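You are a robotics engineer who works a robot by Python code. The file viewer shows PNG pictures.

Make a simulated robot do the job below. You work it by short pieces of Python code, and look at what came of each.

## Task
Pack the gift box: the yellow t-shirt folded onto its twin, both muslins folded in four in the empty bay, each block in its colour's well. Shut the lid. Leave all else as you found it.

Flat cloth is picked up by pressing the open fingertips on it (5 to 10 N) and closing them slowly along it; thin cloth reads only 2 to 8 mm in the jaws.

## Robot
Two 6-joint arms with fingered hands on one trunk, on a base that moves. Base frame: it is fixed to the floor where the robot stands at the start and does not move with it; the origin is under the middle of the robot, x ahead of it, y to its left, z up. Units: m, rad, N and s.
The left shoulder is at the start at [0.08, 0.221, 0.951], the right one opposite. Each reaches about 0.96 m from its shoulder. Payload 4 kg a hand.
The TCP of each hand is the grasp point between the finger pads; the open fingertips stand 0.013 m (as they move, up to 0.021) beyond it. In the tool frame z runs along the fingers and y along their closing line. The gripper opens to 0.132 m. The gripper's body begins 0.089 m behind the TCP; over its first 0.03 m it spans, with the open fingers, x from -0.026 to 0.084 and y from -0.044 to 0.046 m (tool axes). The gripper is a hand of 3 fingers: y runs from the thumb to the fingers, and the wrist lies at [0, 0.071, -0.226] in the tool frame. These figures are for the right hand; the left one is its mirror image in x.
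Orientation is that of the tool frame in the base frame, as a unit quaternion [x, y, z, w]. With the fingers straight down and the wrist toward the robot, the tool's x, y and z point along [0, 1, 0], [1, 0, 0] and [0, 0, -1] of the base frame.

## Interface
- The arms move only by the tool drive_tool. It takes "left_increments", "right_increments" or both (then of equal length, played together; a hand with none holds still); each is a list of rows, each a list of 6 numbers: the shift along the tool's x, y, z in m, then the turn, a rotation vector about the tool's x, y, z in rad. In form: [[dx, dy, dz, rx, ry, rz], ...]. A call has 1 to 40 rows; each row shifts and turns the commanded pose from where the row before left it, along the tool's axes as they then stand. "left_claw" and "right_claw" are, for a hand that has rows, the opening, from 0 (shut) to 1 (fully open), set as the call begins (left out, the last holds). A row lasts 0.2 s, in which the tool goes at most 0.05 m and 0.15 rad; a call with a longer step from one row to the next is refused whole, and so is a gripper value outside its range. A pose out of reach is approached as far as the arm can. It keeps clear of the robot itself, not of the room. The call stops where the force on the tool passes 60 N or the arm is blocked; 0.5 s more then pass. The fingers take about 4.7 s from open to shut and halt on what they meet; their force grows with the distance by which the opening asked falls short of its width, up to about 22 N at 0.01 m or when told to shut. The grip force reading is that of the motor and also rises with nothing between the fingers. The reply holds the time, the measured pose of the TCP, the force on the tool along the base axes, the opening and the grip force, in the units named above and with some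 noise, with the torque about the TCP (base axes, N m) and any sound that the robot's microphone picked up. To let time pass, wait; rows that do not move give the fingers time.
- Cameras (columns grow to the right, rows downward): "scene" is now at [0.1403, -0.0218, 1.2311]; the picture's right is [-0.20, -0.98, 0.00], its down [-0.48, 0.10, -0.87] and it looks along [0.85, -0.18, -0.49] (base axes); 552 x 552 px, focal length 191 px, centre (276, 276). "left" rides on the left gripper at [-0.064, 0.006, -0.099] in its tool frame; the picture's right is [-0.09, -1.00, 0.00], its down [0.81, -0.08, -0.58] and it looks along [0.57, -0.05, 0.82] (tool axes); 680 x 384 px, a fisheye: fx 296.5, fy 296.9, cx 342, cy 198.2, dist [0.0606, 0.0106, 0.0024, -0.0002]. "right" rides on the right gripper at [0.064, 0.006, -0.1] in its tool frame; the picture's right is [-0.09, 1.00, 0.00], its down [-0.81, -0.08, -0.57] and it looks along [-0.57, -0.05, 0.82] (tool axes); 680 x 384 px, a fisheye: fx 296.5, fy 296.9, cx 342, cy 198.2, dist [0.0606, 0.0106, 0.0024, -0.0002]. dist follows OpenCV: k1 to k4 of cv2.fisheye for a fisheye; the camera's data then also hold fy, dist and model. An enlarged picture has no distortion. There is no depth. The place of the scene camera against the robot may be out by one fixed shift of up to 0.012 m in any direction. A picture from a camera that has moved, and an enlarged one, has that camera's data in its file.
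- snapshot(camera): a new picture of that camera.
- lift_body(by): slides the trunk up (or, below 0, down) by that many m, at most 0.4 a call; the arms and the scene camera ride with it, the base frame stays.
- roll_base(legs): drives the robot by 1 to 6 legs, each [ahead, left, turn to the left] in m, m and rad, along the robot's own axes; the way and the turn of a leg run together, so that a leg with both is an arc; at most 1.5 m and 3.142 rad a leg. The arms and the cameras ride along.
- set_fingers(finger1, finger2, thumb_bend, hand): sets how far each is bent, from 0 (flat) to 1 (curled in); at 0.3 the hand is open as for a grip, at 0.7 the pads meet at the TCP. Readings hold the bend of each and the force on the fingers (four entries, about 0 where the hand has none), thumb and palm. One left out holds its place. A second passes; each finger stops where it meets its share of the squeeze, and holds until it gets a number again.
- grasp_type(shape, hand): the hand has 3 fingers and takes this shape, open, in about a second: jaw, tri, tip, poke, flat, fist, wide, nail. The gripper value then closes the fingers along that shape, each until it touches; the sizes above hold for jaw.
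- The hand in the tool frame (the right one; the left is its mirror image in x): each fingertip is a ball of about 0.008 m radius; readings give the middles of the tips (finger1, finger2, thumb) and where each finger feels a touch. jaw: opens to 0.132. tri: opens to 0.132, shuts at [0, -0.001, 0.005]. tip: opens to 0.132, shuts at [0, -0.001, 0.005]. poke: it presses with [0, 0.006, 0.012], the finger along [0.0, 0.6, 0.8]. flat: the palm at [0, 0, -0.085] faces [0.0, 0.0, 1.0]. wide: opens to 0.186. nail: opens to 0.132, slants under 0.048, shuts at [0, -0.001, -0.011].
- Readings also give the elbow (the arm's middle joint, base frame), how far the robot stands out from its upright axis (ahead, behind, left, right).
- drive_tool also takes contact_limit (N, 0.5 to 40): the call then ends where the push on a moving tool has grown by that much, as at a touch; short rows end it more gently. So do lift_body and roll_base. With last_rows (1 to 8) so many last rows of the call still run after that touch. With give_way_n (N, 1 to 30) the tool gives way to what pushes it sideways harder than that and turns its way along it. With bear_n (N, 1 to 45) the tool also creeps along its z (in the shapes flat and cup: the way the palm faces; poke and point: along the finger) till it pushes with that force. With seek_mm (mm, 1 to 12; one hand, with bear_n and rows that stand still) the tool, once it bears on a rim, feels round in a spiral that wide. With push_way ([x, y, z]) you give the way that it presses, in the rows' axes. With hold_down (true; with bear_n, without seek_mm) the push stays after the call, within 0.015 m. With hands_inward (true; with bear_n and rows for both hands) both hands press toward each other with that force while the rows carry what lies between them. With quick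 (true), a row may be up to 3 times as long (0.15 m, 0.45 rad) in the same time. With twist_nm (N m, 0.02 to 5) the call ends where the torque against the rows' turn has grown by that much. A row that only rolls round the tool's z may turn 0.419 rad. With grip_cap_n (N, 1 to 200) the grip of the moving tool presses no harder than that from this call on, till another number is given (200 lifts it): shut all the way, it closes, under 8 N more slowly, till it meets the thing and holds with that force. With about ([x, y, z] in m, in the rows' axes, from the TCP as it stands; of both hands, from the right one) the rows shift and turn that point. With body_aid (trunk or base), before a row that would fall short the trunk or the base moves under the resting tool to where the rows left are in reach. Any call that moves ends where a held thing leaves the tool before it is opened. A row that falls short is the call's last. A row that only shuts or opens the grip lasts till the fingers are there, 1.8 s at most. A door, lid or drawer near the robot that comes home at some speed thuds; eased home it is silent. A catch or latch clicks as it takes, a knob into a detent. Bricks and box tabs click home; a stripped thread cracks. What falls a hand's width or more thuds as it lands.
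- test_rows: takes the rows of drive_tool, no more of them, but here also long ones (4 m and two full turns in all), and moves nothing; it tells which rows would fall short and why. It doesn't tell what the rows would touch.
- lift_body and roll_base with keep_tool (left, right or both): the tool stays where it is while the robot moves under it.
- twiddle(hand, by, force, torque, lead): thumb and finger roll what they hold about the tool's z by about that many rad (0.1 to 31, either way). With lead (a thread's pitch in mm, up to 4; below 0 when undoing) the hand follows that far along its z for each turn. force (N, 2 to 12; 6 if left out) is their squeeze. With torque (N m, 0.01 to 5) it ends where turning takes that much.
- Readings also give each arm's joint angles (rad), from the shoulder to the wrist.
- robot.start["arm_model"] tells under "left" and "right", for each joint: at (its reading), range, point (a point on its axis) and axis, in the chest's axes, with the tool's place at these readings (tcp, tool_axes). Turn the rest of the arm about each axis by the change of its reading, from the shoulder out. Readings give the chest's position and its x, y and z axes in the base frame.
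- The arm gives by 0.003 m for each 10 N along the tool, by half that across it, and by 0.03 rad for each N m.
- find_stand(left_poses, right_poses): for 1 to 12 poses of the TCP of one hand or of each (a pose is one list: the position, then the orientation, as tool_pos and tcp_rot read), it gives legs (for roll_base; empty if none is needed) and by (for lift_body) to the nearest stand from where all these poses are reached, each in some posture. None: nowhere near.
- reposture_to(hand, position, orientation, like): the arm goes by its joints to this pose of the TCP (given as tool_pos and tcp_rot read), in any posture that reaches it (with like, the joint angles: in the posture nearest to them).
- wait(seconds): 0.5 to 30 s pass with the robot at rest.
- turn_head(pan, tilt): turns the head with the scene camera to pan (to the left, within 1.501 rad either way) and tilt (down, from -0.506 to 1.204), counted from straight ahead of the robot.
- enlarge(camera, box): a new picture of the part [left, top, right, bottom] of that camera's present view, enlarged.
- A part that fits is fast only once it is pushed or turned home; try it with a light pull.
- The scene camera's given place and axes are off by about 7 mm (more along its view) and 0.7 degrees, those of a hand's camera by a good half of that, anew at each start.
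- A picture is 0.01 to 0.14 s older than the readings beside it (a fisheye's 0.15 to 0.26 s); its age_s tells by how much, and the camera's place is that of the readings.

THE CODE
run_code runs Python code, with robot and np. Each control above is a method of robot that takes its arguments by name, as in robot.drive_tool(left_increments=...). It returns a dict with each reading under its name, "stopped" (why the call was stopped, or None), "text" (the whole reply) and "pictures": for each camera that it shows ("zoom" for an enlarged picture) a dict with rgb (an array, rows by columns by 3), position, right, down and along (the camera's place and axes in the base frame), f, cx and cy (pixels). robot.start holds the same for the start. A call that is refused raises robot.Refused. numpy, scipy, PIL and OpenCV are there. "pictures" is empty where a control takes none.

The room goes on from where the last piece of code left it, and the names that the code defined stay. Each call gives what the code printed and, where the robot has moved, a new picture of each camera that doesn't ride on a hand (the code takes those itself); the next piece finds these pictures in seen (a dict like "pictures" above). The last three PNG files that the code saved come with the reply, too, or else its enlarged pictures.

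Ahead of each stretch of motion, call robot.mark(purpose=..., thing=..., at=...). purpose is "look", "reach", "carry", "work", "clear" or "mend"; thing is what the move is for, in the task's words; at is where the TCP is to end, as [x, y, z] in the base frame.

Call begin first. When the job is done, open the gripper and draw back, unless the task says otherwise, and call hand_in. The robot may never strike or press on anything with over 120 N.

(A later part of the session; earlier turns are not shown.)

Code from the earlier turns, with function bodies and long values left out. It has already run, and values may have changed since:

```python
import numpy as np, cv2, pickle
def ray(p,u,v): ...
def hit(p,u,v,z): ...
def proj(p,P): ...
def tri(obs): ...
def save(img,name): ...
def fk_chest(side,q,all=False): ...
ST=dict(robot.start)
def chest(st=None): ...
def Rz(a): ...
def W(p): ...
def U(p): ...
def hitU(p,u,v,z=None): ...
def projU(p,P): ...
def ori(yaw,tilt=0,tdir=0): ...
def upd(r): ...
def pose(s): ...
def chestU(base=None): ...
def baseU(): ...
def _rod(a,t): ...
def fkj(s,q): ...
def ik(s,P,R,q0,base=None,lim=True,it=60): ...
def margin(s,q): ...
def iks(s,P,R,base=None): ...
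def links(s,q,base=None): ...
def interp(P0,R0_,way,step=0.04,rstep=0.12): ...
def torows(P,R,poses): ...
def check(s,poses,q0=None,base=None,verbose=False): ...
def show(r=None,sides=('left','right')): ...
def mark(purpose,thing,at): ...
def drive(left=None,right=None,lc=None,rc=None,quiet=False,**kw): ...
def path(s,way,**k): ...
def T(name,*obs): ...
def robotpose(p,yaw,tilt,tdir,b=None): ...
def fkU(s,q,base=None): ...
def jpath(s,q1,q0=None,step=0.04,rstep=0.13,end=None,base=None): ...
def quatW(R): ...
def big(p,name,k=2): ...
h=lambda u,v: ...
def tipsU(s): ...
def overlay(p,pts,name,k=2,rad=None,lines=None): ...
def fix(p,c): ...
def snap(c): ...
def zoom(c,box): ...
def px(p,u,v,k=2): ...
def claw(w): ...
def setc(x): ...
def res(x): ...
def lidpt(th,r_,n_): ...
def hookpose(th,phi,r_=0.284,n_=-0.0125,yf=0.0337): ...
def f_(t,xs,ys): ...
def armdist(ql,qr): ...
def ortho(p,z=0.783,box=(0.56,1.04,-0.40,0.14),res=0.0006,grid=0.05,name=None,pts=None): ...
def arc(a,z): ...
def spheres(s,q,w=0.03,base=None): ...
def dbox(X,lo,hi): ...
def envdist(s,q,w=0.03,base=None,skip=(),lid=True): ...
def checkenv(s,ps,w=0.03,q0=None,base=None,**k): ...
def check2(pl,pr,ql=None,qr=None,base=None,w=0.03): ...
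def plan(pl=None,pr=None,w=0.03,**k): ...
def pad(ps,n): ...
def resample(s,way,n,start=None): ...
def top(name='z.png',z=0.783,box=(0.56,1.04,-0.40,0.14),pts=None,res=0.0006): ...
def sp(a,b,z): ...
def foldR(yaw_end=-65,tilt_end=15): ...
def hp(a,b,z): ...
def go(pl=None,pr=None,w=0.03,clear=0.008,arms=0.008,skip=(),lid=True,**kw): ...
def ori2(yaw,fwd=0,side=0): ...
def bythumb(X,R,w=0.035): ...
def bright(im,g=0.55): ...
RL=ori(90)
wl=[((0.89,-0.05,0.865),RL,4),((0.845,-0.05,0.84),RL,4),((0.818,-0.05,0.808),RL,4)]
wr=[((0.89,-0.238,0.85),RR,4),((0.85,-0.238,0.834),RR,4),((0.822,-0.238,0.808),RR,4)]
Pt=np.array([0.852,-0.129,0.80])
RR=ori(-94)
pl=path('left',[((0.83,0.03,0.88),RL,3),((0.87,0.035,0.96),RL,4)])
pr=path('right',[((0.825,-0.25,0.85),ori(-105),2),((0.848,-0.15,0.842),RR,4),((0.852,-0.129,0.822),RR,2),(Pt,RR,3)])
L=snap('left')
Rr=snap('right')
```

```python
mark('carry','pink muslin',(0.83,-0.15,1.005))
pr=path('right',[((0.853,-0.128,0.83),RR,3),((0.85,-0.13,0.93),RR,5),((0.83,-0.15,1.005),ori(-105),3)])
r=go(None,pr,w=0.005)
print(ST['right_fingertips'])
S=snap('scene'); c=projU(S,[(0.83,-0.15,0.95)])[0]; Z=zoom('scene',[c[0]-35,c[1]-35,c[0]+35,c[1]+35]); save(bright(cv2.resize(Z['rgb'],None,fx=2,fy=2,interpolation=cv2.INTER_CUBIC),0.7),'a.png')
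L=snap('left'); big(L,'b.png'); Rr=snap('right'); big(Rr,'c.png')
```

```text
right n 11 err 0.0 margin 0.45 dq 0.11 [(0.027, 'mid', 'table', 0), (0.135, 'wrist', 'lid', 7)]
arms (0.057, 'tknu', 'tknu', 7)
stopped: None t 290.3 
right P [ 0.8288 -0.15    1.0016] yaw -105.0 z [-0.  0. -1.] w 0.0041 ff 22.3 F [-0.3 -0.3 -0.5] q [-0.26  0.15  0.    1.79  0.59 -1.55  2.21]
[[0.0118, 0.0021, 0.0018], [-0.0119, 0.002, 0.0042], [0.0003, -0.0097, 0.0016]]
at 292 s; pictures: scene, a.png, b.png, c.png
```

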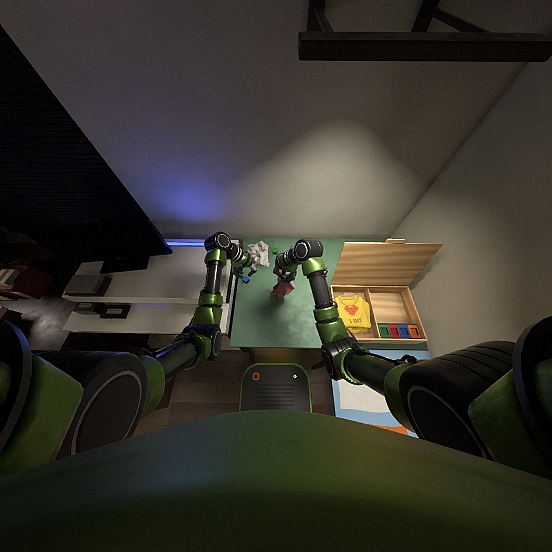

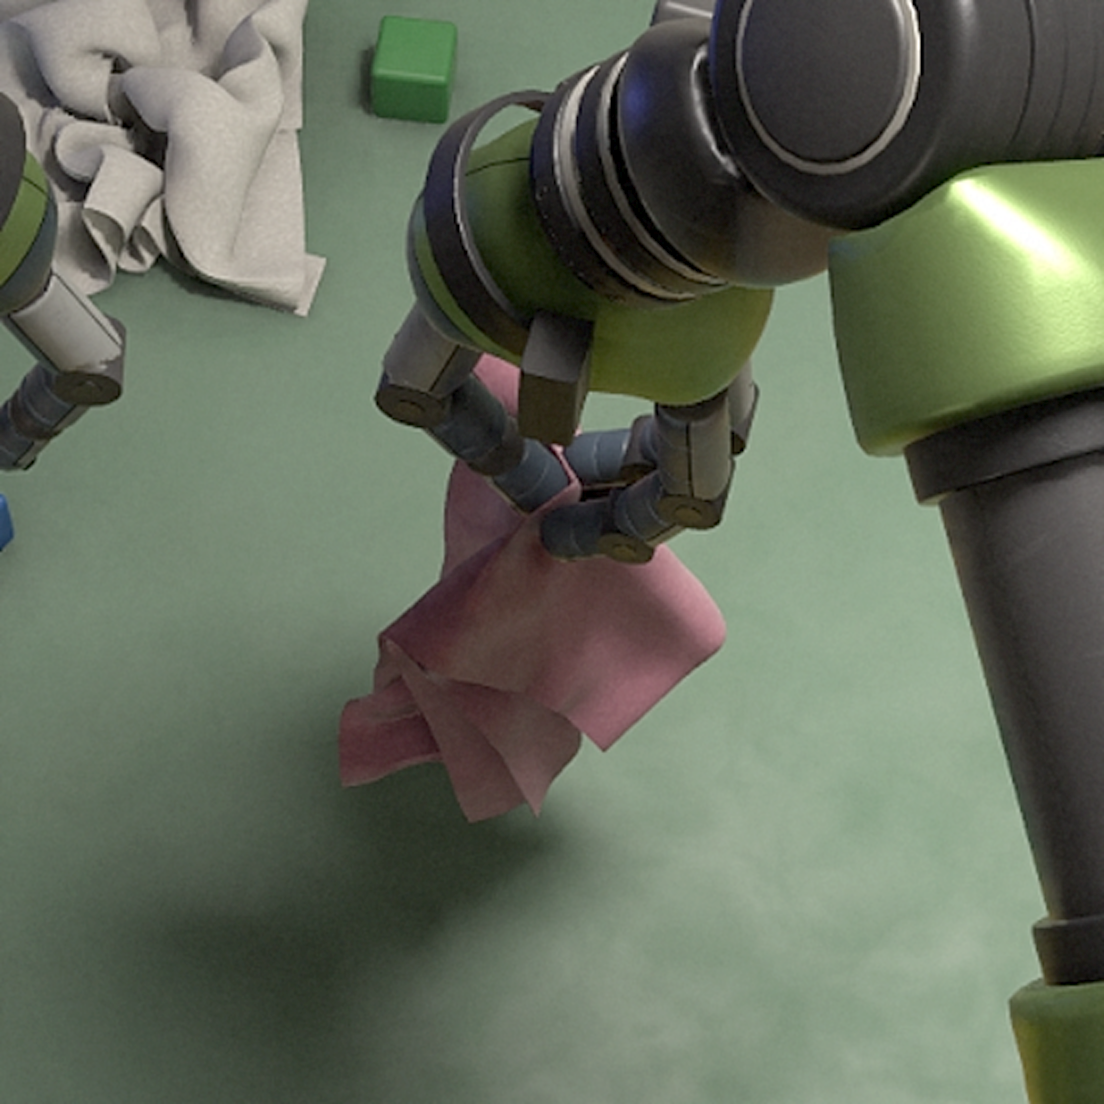

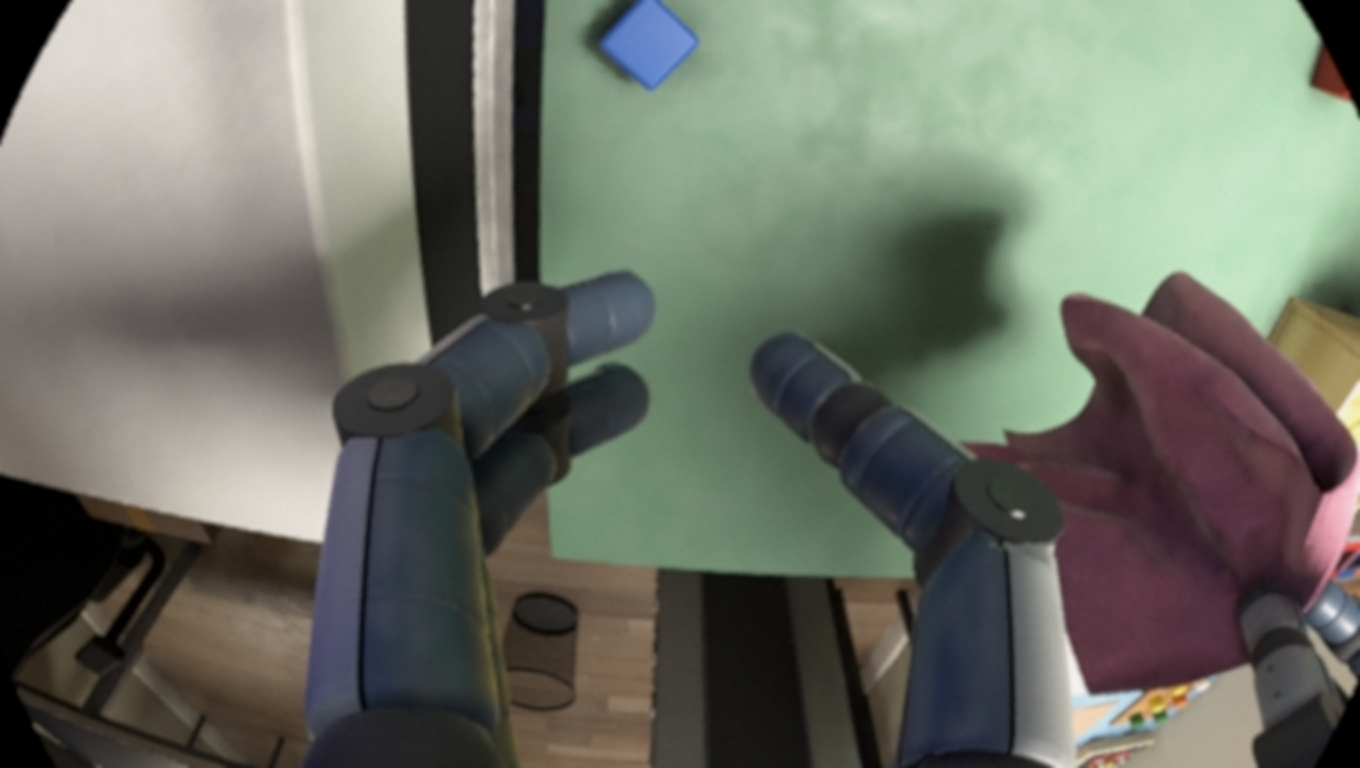

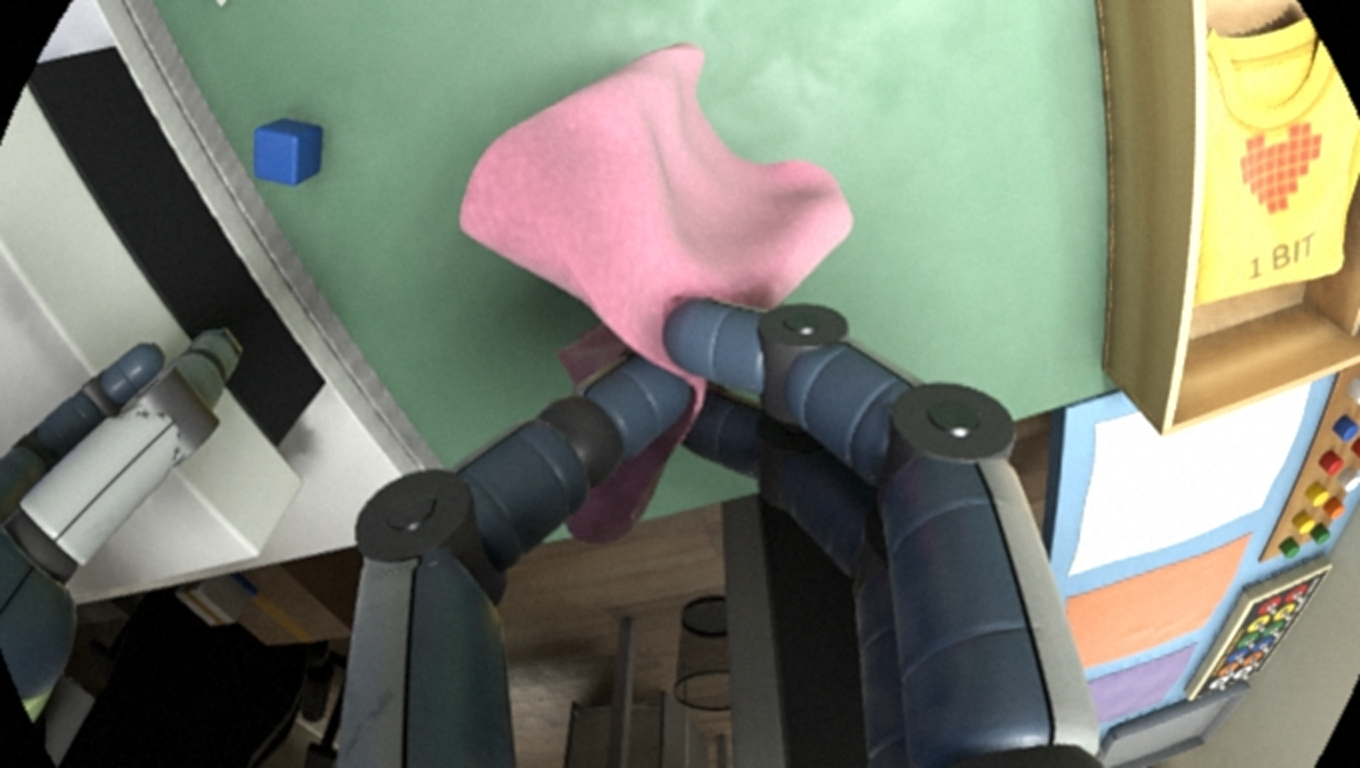

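```python
T('near ridge end',px(Z,385,637),px(L,1090,692))
T('far ridge end',px(Z,478,357),px(Rr,462,220))
T('far ridge end',px(L,1352,462),px(Rr,462,220))
T('flute',px(Z,725,635),px(Rr,852,215))
T('R far corner',px(L,1178,273),px(Rr,692,44))
T('L near a',px(Z,343,787),px(L,963,444))
T('L near b',px(Z,343,787),px(L,1003,430))
T('L near c',px(Z,470,821),px(L,963,444))
T('L near d',px(Z,470,821),px(L,1003,430))
Zl=zoom('left',[450,110,680,370]); save(bright(Zl['rgb'],0.6),'b.png')
Zr=zoom('right',[210,10,450,280]); save(bright(Zr['rgb'],0.8),'c.png')
```

```text
near ridge end [ 0.786  -0.0993  0.9948] [0.0011 0.0011]
far ridge end [ 0.8765 -0.1221  0.9958] [0.0026 0.0026]
far ridge end [ 0.8828 -0.1223  0.998 ] [0.0048 0.0048]
flute [ 0.8228 -0.2012  0.9208] [0.0011 0.0011]
R far corner [ 0.8859 -0.1706  0.8695] [0.0008 0.0008]
L near a [ 0.7922 -0.0874  0.8789] [0.0034 0.0034]
L near b [ 0.7981 -0.0945  0.8798] [0.0126 0.0126]
L near c [ 0.7812 -0.1154  0.8591] [0.0103 0.0103]
L near d [ 0.7876 -0.1241  0.8584] [0. 0.]
at 292 s; pictures: b.png, c.png
```

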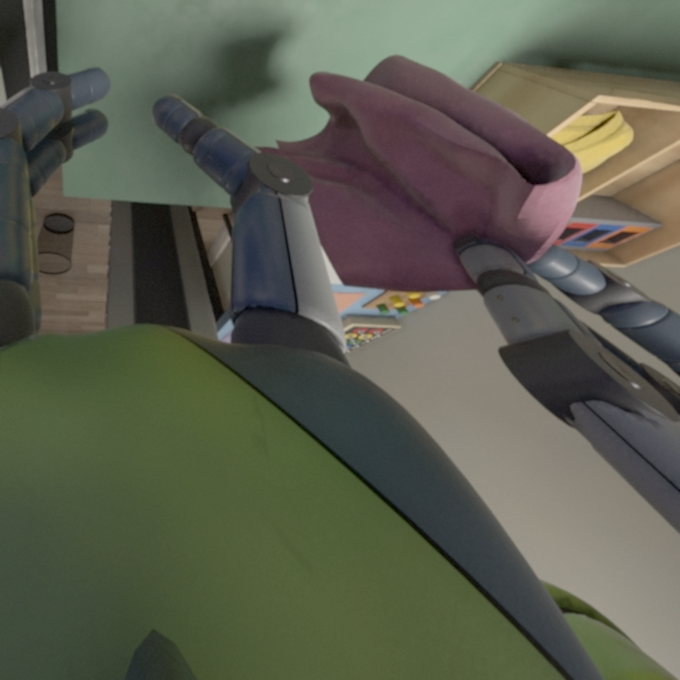

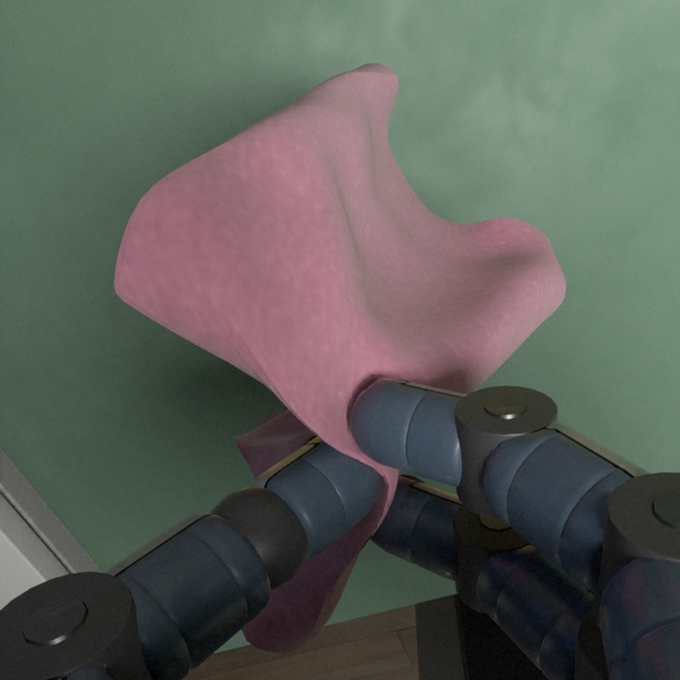

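```python
def layR(yaw,t): return ori(yaw,t,yaw)   # fingers lean toward the finger side: thumb leads, underneath
for yaw in(-90,-95):
    way=[((0.77,-0.35,1.02),layR(-105,10)),((0.755,-0.55,1.015),layR(-100,20)),((0.765,-0.72,1.0),layR(yaw,30)),((0.769,-0.755,0.925),layR(yaw,35)),((0.769,-0.715,0.90),layR(yaw,40)),((0.769,-0.67,0.855),layR(yaw,45))]
    pr=path('right',way); plan(None,pr,w=0.005)
    check('right',pr[::3],verbose=True)
```

```text
right n 24 err 0.0393 margin 0.0 dq 0.11 q [ 0.56  0.17  0.    1.29 -0.08 -1.41  1.03] step 0.035 0.05 [(0.01, 'tknu', 'div', 23), (0.031, 'cam', 'lid', 22)]
arms (0.116, 'tknu', 'tknu', 0)
0 [ 0.819 -0.183  1.005] [-0.2   0.13  0.    1.84  0.59 -1.62  2.17] e0.0000 el [ 0.48 -0.31  1.14] wr [ 0.8  -0.25  1.23]
1 [ 0.79  -0.283  1.014] [-0.    0.05  0.    1.97  0.58 -1.81  2.04] e0.0000 el [ 0.45 -0.33  1.13] wr [ 0.78 -0.33  1.25]
2 [ 0.768 -0.383  1.019] [ 0.21  0.04  0.    2.01  0.54 -1.97  1.85] e0.0000 el [ 0.45 -0.34  1.13] wr [ 0.76 -0.41  1.25]
3 [ 0.76  -0.483  1.017] [ 0.41  0.09  0.    1.95  0.46 -2.01  1.59] e0.0260 el [ 0.46 -0.36  1.13] wr [ 0.76 -0.49  1.25]
4 [ 0.757 -0.584  1.012] [ 0.58  0.18  0.    1.82  0.33 -2.01  1.29] e0.0380 el [ 0.48 -0.39  1.14] wr [ 0.76 -0.57  1.25]
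5 [ 0.763 -0.686  1.003] [ 0.71  0.3   0.    1.61  0.18 -2.01  0.97] e0.0112 el [ 0.51 -0.43  1.16] wr [ 0.76 -0.64  1.24]
6 [ 0.768 -0.743  0.95 ] [ 0.76  0.35  0.    1.37  0.09 -1.8   0.83] e0.0001 el [ 0.52 -0.44  1.16] wr [ 0.77 -0.68  1.18]
7 [ 0.769 -0.715  0.9  ] [ 0.68  0.26  0.    1.33 -0.   -1.59  0.9 ] e0.0001 el [ 0.5  -0.41  1.15] wr [ 0.77 -0.62  1.12]
right n 24 err 0.0393 margin 0.0 dq 0.1 q [ 0.55  0.2   0.    1.25 -0.08 -1.41  1.13] step 0.035 0.04 [(0.01, 'tknu', 'div', 23), (0.026, 'cam', 'lid', 22)]
arms (0.116, 'tknu', 'tknu', 0)
0 [ 0.819 -0.183  1.005] [-0.2   0.13  0.    1.84  0.59 -1.62  2.17] e0.0000 el [ 0.48 -0.31  1.14] wr [ 0.8  -0.25  1.23]
1 [ 0.79  -0.283  1.014] [-0.    0.05  0.    1.97  0.58 -1.81  2.04] e0.0000 el [ 0.45 -0.33  1.13] wr [ 0.78 -0.33  1.25]
2 [ 0.768 -0.383  1.019] [ 0.21  0.04  0.    2.01  0.54 -1.97  1.85] e0.0000 el [ 0.45 -0.34  1.13] wr [ 0.76 -0.41  1.25]
3 [ 0.76  -0.483  1.017] [ 0.41  0.09  0.    1.95  0.46 -2.01  1.59] e0.0260 el [ 0.46 -0.36  1.13] wr [ 0.76 -0.49  1.25]
4 [ 0.757 -0.584  1.012] [ 0.58  0.18  0.    1.82  0.33 -2.01  1.31] e0.0361 el [ 0.49 -0.39  1.14] wr [ 0.76 -0.57  1.25]
5 [ 0.763 -0.686  1.003] [ 0.71  0.31  0.    1.6   0.19 -2.01  1.05] e0.0054 el [ 0.51 -0.43  1.16] wr [ 0.77 -0.64  1.24]
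6 [ 0.768 -0.743  0.95 ] [ 0.75  0.36  0.    1.35  0.09 -1.79  0.93] e0.0001 el [ 0.52 -0.45  1.17] wr [ 0.77 -0.68  1.18]
7 [ 0.769 -0.715  0.9  ] [ 0.67  0.27  0.    1.31 -0.   -1.58  1.  ] e0.0001 el [ 0.51 -0.41  1.15] wr [ 0.78 -0.62  1.12]
at 292 s; pictures: none, as the robot has not moved
```

```python
way1=[((0.775,-0.33,1.015),ori(-120)),((0.765,-0.56,1.01),ori(-115)),((0.769,-0.71,0.985),layR(-97,15)),((0.769,-0.745,0.94),layR(-92,30))]
way2=[((0.769,-0.745,0.92),layR(-92,35)),((0.769,-0.715,0.90),layR(-92,40)),((0.769,-0.67,0.86),layR(-92,45))]
pr=path('right',way1+way2); plan(None,pr,w=0.005)
check('right',pr[::2],verbose=True)
```

```text
right n 22 err 0.0298 margin 0.0 dq 0.15 q [ 0.56  0.18  0.    1.29 -0.08 -1.43  1.07] step 0.038 0.10 [(0.012, 'tknu', 'div', 21), (0.03, 'cam', 'lid', 20)]
arms (0.12, 'tknu', 'tknu', 0)
0 [ 0.818 -0.186  1.004] [-0.18  0.1   0.    1.86  0.6  -1.58  2.2 ] e0.0000 el [ 0.47 -0.32  1.13] wr [ 0.8  -0.25  1.23]
1 [ 0.797 -0.258  1.01 ] [-0.01  0.02  0.    1.98  0.62 -1.64  2.17] e0.0001 el [ 0.44 -0.33  1.13] wr [ 0.77 -0.32  1.24]
2 [ 0.775 -0.33   1.015] [ 0.18 -0.04  0.    2.06  0.66 -1.71  2.12] e0.0001 el [ 0.42 -0.33  1.13] wr [ 0.74 -0.39  1.24]
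3 [ 0.772 -0.407  1.013] [ 0.39  0.01  0.    2.    0.72 -1.84  1.94] e0.0001 el [ 0.44 -0.35  1.13] wr [ 0.74 -0.47  1.24]
4 [ 0.768 -0.483  1.012] [ 0.57  0.1   0.    1.89  0.76 -1.95  1.78] e0.0001 el [ 0.46 -0.37  1.13] wr [ 0.74 -0.55  1.24]
5 [ 0.765 -0.56   1.01 ] [ 0.72  0.21  0.    1.74  0.76 -2.01  1.62] e0.0104 el [ 0.48 -0.41  1.14] wr [ 0.74 -0.62  1.24]
6 [ 0.767 -0.635  0.998] [ 0.77  0.33  0.    1.55  0.58 -2.01  1.32] e0.0298 el [ 0.51 -0.44  1.16] wr [ 0.75 -0.67  1.23]
7 [ 0.769 -0.71   0.985] [ 0.82  0.45  0.    1.35  0.38 -2.01  1.02] e0.0181 el [ 0.53 -0.47  1.18] wr [ 0.77 -0.72  1.22]
8 [ 0.769 -0.733  0.955] [ 0.79  0.41  0.    1.32  0.21 -1.89  0.9 ] e0.0000 el [ 0.53 -0.46  1.17] wr [ 0.77 -0.7   1.19]
9 [ 0.769 -0.745  0.92 ] [ 0.75  0.35  0.    1.28  0.07 -1.68  0.87] e0.0001 el [ 0.52 -0.44  1.16] wr [ 0.77 -0.67  1.15]
10 [ 0.769 -0.692  0.88 ] [ 0.62  0.22  0.    1.32 -0.04 -1.51  1.  ] e0.0000 el [ 0.49 -0.4   1.14] wr [ 0.77 -0.59  1.09]
at 292 s; pictures: none, as the robot has not moved
```

```python
q0=np.array([0.6,0.2,0,1.7,0.3,-1.8,1.4])
for P in((0.77,-0.38,1.015),(0.765,-0.48,1.01),(0.765,-0.59,1.0),(0.769,-0.70,0.97)):
    for yaw in(-92,-110,-130):
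        print(P,yaw,[(t,round(float(ik('right',np.array(P),layR(yaw,t),q0,lim=False)[0][5]),2)) for t in(0,15,30,45,60)])
```

```text
(0.77, -0.38, 1.015) -92 [(0, -2.07), (15, -2.05), (30, -2.01), (45, -1.98), (60, -1.94)]
(0.77, -0.38, 1.015) -110 [(0, -1.89), (15, -1.92), (30, -1.95), (45, -1.98), (60, -2.0)]
(0.77, -0.38, 1.015) -130 [(0, -1.68), (15, -1.79), (30, -1.9), (45, -1.98), (60, -2.04)]
(0.765, -0.48, 1.01) -92 [(0, -2.19), (15, -2.13), (30, -2.04), (45, -1.94), (60, -1.85)]
(0.765, -0.48, 1.01) -110 [(0, -2.01), (15, -2.0), (30, -1.98), (45, -1.95), (60, -1.93)]
(0.765, -0.48, 1.01) -130 [(0, -1.81), (15, -1.86), (30, -1.91), (45, -1.95), (60, -1.98)]
(0.765, -0.59, 1.0) -92 [(0, -2.24), (15, -2.16), (30, -2.03), (45, -1.88), (60, -1.72)]
(0.765, -0.59, 1.0) -110 [(0, -2.08), (15, -2.03), (30, -1.96), (45, -1.89), (60, -1.81)]
(0.765, -0.59, 1.0) -130 [(0, -1.88), (15, -1.89), (30, -1.89), (45, -1.88), (60, -1.86)]
(0.769, -0.7, 0.97) -92 [(0, -2.14), (15, -2.05), (30, -1.91), (45, -1.74), (60, -1.54)]
(0.769, -0.7, 0.97) -110 [(0, -2.01), (15, -1.94), (30, -1.85), (45, -1.73), (60, -1.61)]
(0.769, -0.7, 0.97) -130 [(0, -1.83), (15, -1.8), (30, -1.76), (45, -1.71), (60, -1.65)]
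at 292 s; pictures: none, as the robot has not moved
```

```python
mark('carry','pink muslin',(0.765,-0.70,0.965))
way1=[((0.785,-0.30,1.012),layR(-115,15)),((0.768,-0.42,1.007),layR(-112,32)),((0.763,-0.56,0.995),layR(-103,42)),((0.765,-0.70,0.965),layR(-92,45))]
pr=path('right',way1,step=0.035); r=go(None,pr,w=0.005)
S=snap('scene'); c=projU(S,[(0.77,-0.69,0.88)])[0]; Z=zoom('scene',[c[0]-42,c[1]-42,c[0]+42,c[1]+42]); save(bright(cv2.resize(Z['rgb'],None,fx=2,fy=2,interpolation=cv2.INTER_CUBIC),0.8),'a.png')
Rr=snap('right'); big(Rr,'c.png')
```

```text
right n 19 err 0.0 margin 0.06 dq 0.1 [(0.05, 'cam', 'lid', 7)]
arms (0.111, 'tknu', 'tknu', 0)
stopped: None t 296.1 
right P [ 0.7654 -0.7011  0.9652] yaw -91.9 z [-0.03 -0.7  -0.71] w 0.0041 ff 21.9 F [ 1.2 -1.1 -2.6] q [ 0.62  0.2   0.    1.58 -0.07 -1.74  0.98]
at 297 s; pictures: scene, a.png, c.png
```

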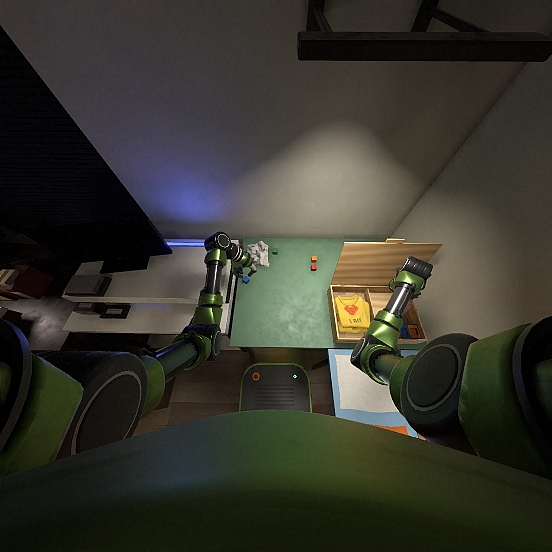

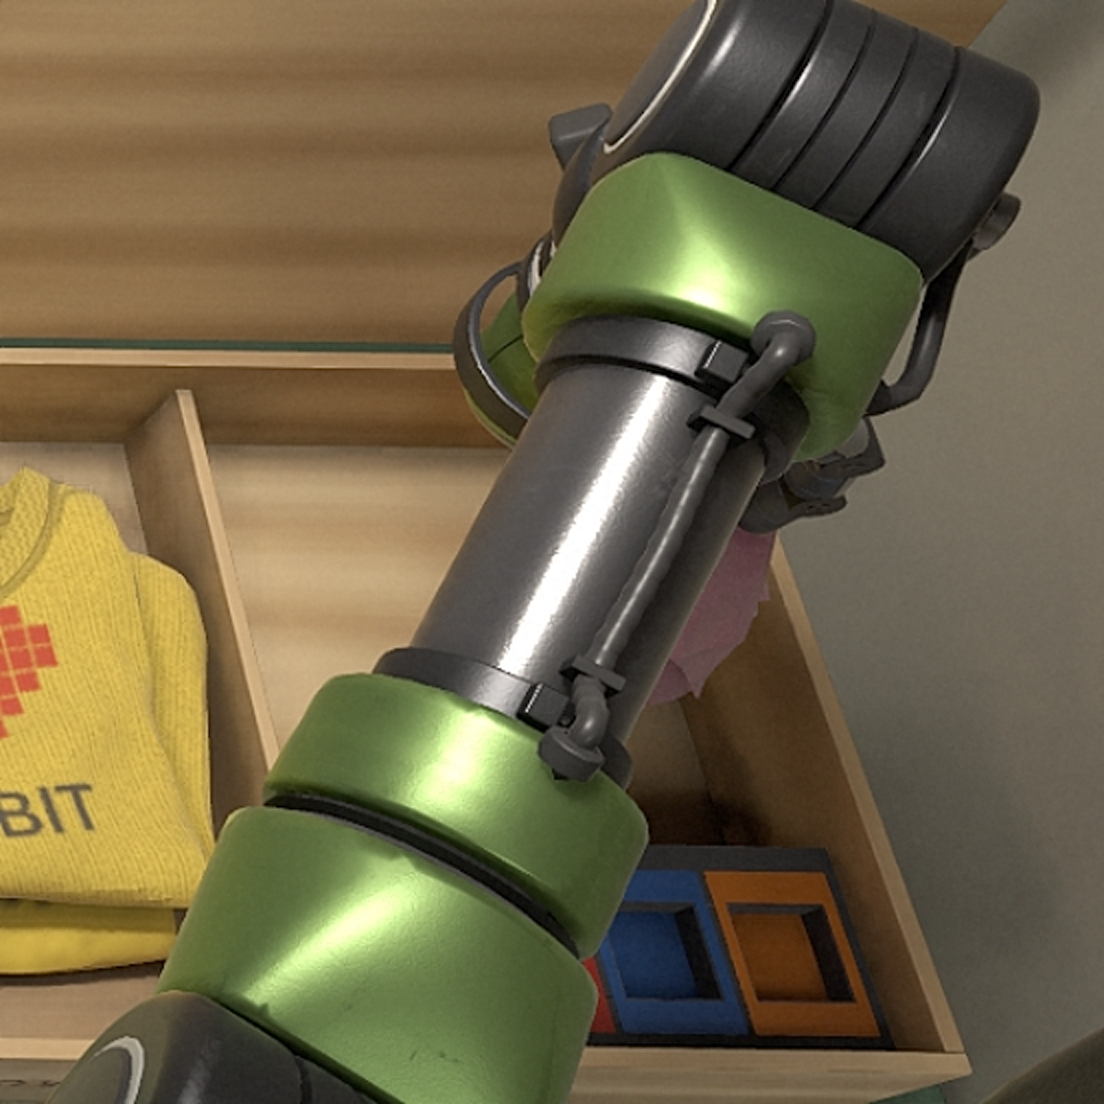

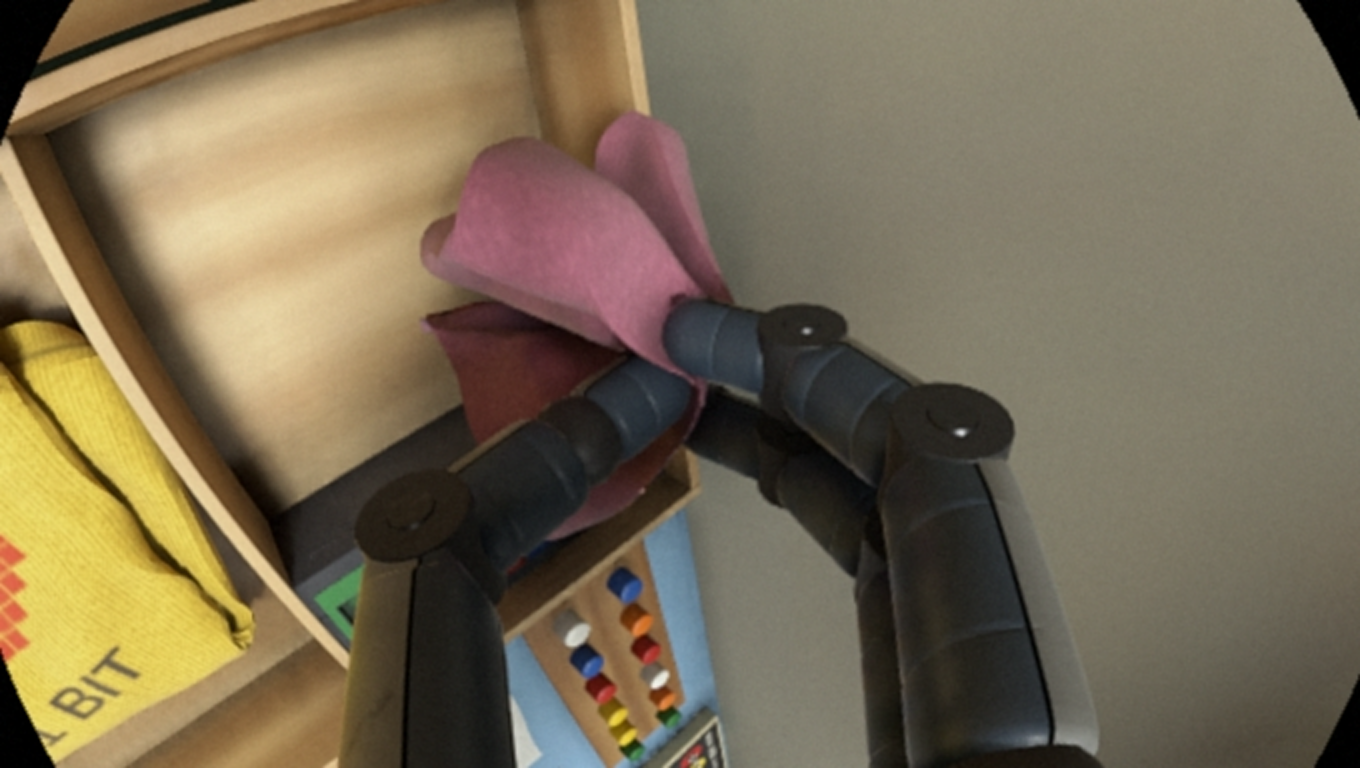

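```python
mark('carry','pink muslin',(0.79,-0.688,0.965))
way=[((0.775,-0.695,0.972),ori(-135,20,-55)),((0.79,-0.688,0.965),ori(180,40,0))]
pr=path('right',way,step=0.035,rstep=0.11); r=go(None,pr,w=0.005)
S=snap('scene'); c=projU(S,[(0.77,-0.69,0.88)])[0]; Z=zoom('scene',[c[0]-42,c[1]-42,c[0]+42,c[1]+42]); save(bright(cv2.resize(Z['rgb'],None,fx=2,fy=2,interpolation=cv2.INTER_CUBIC),0.8),'a.png')
Rr=snap('right'); big(Rr,'c.png')
L=snap('left'); big(L,'b.png')
```

```text
right n 19 err 0.0 margin 0.27 dq 0.09 [(0.053, 'cam', 'lid', 0)]
arms (0.349, 'elb', 'elb', 0)
stopped: None t 301.6 
right P [ 0.7895 -0.6884  0.9649] yaw -179.7 z [ 0.64 -0.   -0.77] w 0.0041 ff 22.4 F [-0.7 -0.2 -0.8] q [ 1.08  0.07  0.    1.5   1.38 -1.08  1.66]
at 303 s; pictures: scene, a.png, c.png, b.png
```

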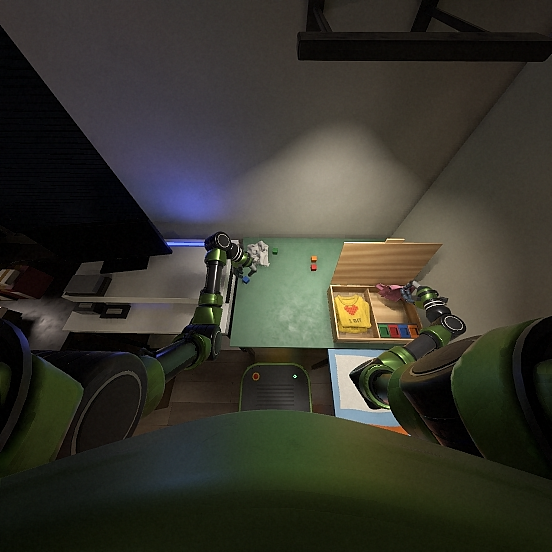

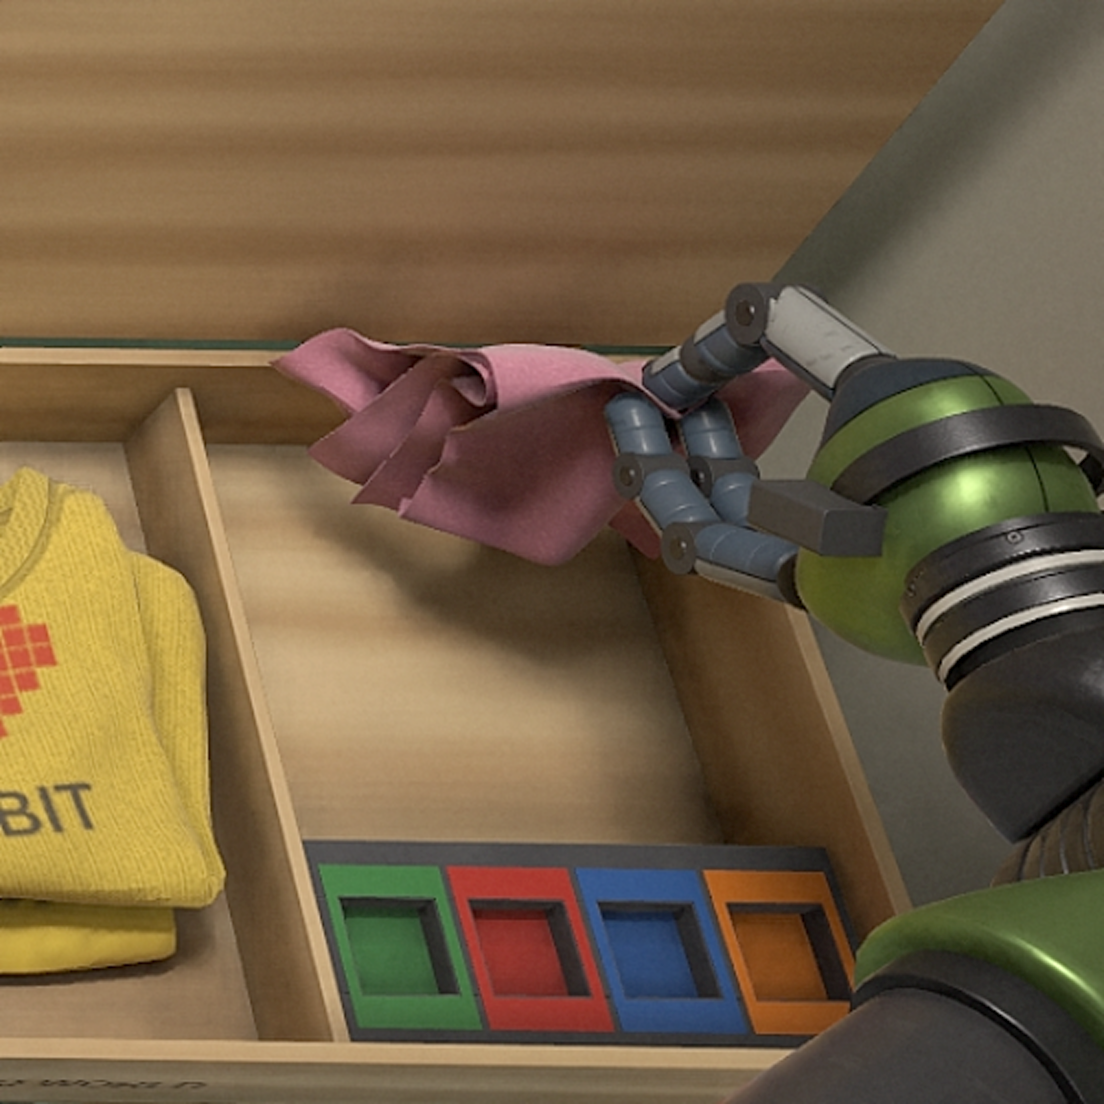

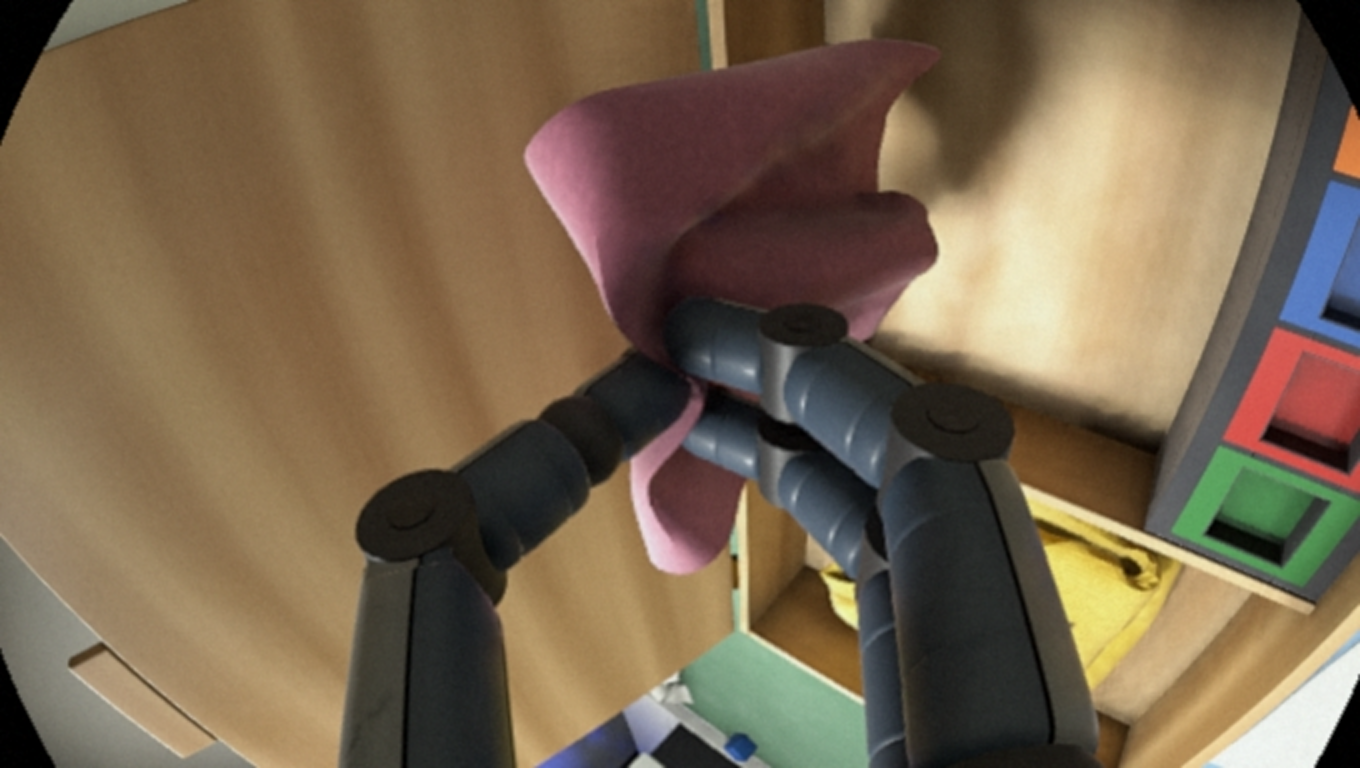

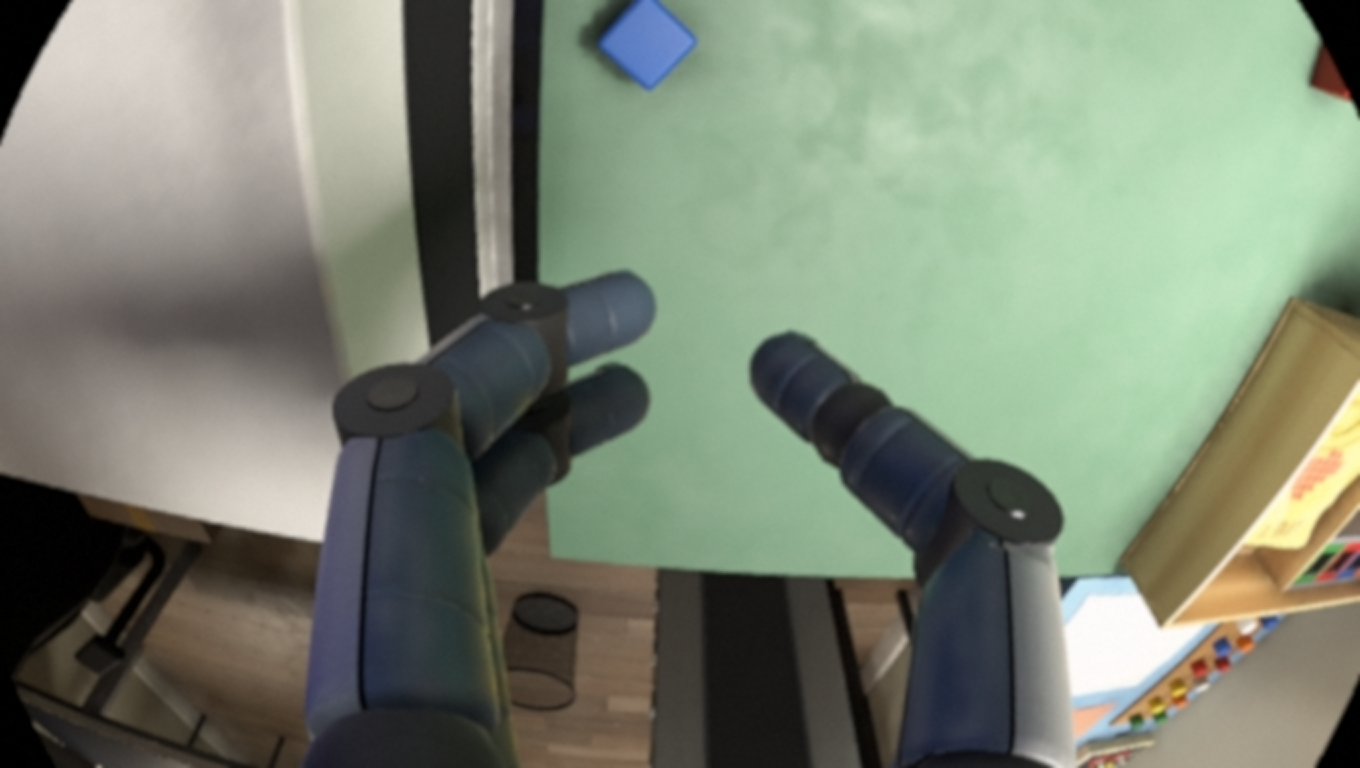

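```python
T('flute',px(Z,555,562),px(Rr,935,245))
T('right low corner',px(Z,655,557),px(Rr,940,50))
T('right wing',px(Z,790,365),px(Rr,527,155))
T('left wing',px(Z,490,385),px(Rr,675,572))
for n,(a,b) in dict(c1=(272,362),c2=(310,450),c3=(352,503),c4=(400,515)).items():
    print(n,[hitU(*px(Z,a,b),z).round(3) for z in (0.85,0.87,0.89)])
Zw=zoom('right',[560,30,680,320]); save(Zw['rgb'],'b.png')
```

```text
flute [ 0.7718 -0.6942  0.8727] [0.0005 0.0005]
right low corner [ 0.783  -0.7488  0.849 ] [0.0001 0.0001]
right wing [ 0.8091 -0.7354  0.9733] [0.007 0.007]
left wing [ 0.7975 -0.6266  0.9698] [0.001 0.001]
c1 [array([ 0.864, -0.623,  0.85 ]), array([ 0.854, -0.611,  0.87 ]), array([ 0.844, -0.6  ,  0.89 ])]
c2 [array([ 0.826, -0.628,  0.85 ]), array([ 0.817, -0.617,  0.87 ]), array([ 0.808, -0.605,  0.89 ])]
c3 [array([ 0.804, -0.639,  0.85 ]), array([ 0.795, -0.627,  0.87 ]), array([ 0.787, -0.615,  0.89 ])]
c4 [array([ 0.799, -0.656,  0.85 ]), array([ 0.791, -0.644,  0.87 ]), array([ 0.782, -0.631,  0.89 ])]
at 303 s; pictures: b.png
```

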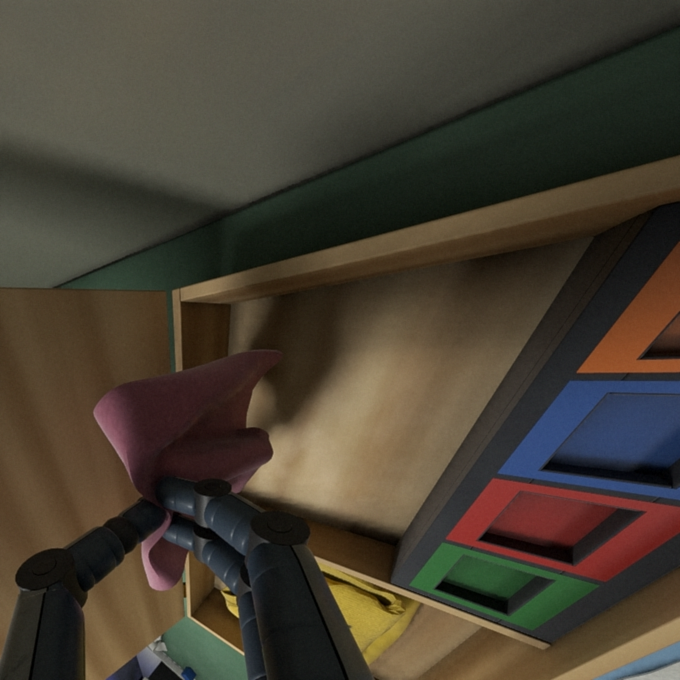

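```python
mark('carry','pink muslin',(0.765,-0.692,0.868))
F=lambda t: ori(180,t,0)
way=[((0.785,-0.692,0.925),F(40),3),((0.815,-0.692,0.912),F(42),2),((0.838,-0.692,0.905),F(42),2),((0.825,-0.692,0.893),F(42),2),((0.795,-0.692,0.882),F(42),3),((0.765,-0.692,0.866),F(36),4)]
pr=path('right',way); r=go(None,pr,w=0.01)
S=snap('scene'); c=projU(S,[(0.77,-0.69,0.82)])[0]; Z=zoom('scene',[c[0]-36,c[1]-36,c[0]+36,c[1]+36]); save(bright(cv2.resize(Z['rgb'],None,fx=2,fy=2,interpolation=cv2.INTER_CUBIC),0.8),'a.png')
Rr=snap('right'); big(Rr,'c.png')
```

```text
right n 16 err 0.0002 margin 0.75 dq 0.07 [(0.016, 'ttip', 'lid', 6), (0.026, 'knu', 'wells', 15), (0.041, 'ttip', 'bB', 10)]
arms (0.353, 'elb', 'elb', 0)
stopped: None t 306.8 
right P [ 0.7649 -0.6917  0.8664] yaw 179.9 z [ 0.59  0.   -0.81] w 0.0041 ff 21.7 F [-0.4 -0.1 -0.5] q [ 1.12  0.12  0.    1.18  1.44 -1.08  1.39]
at 307 s; pictures: scene, a.png, c.png
```

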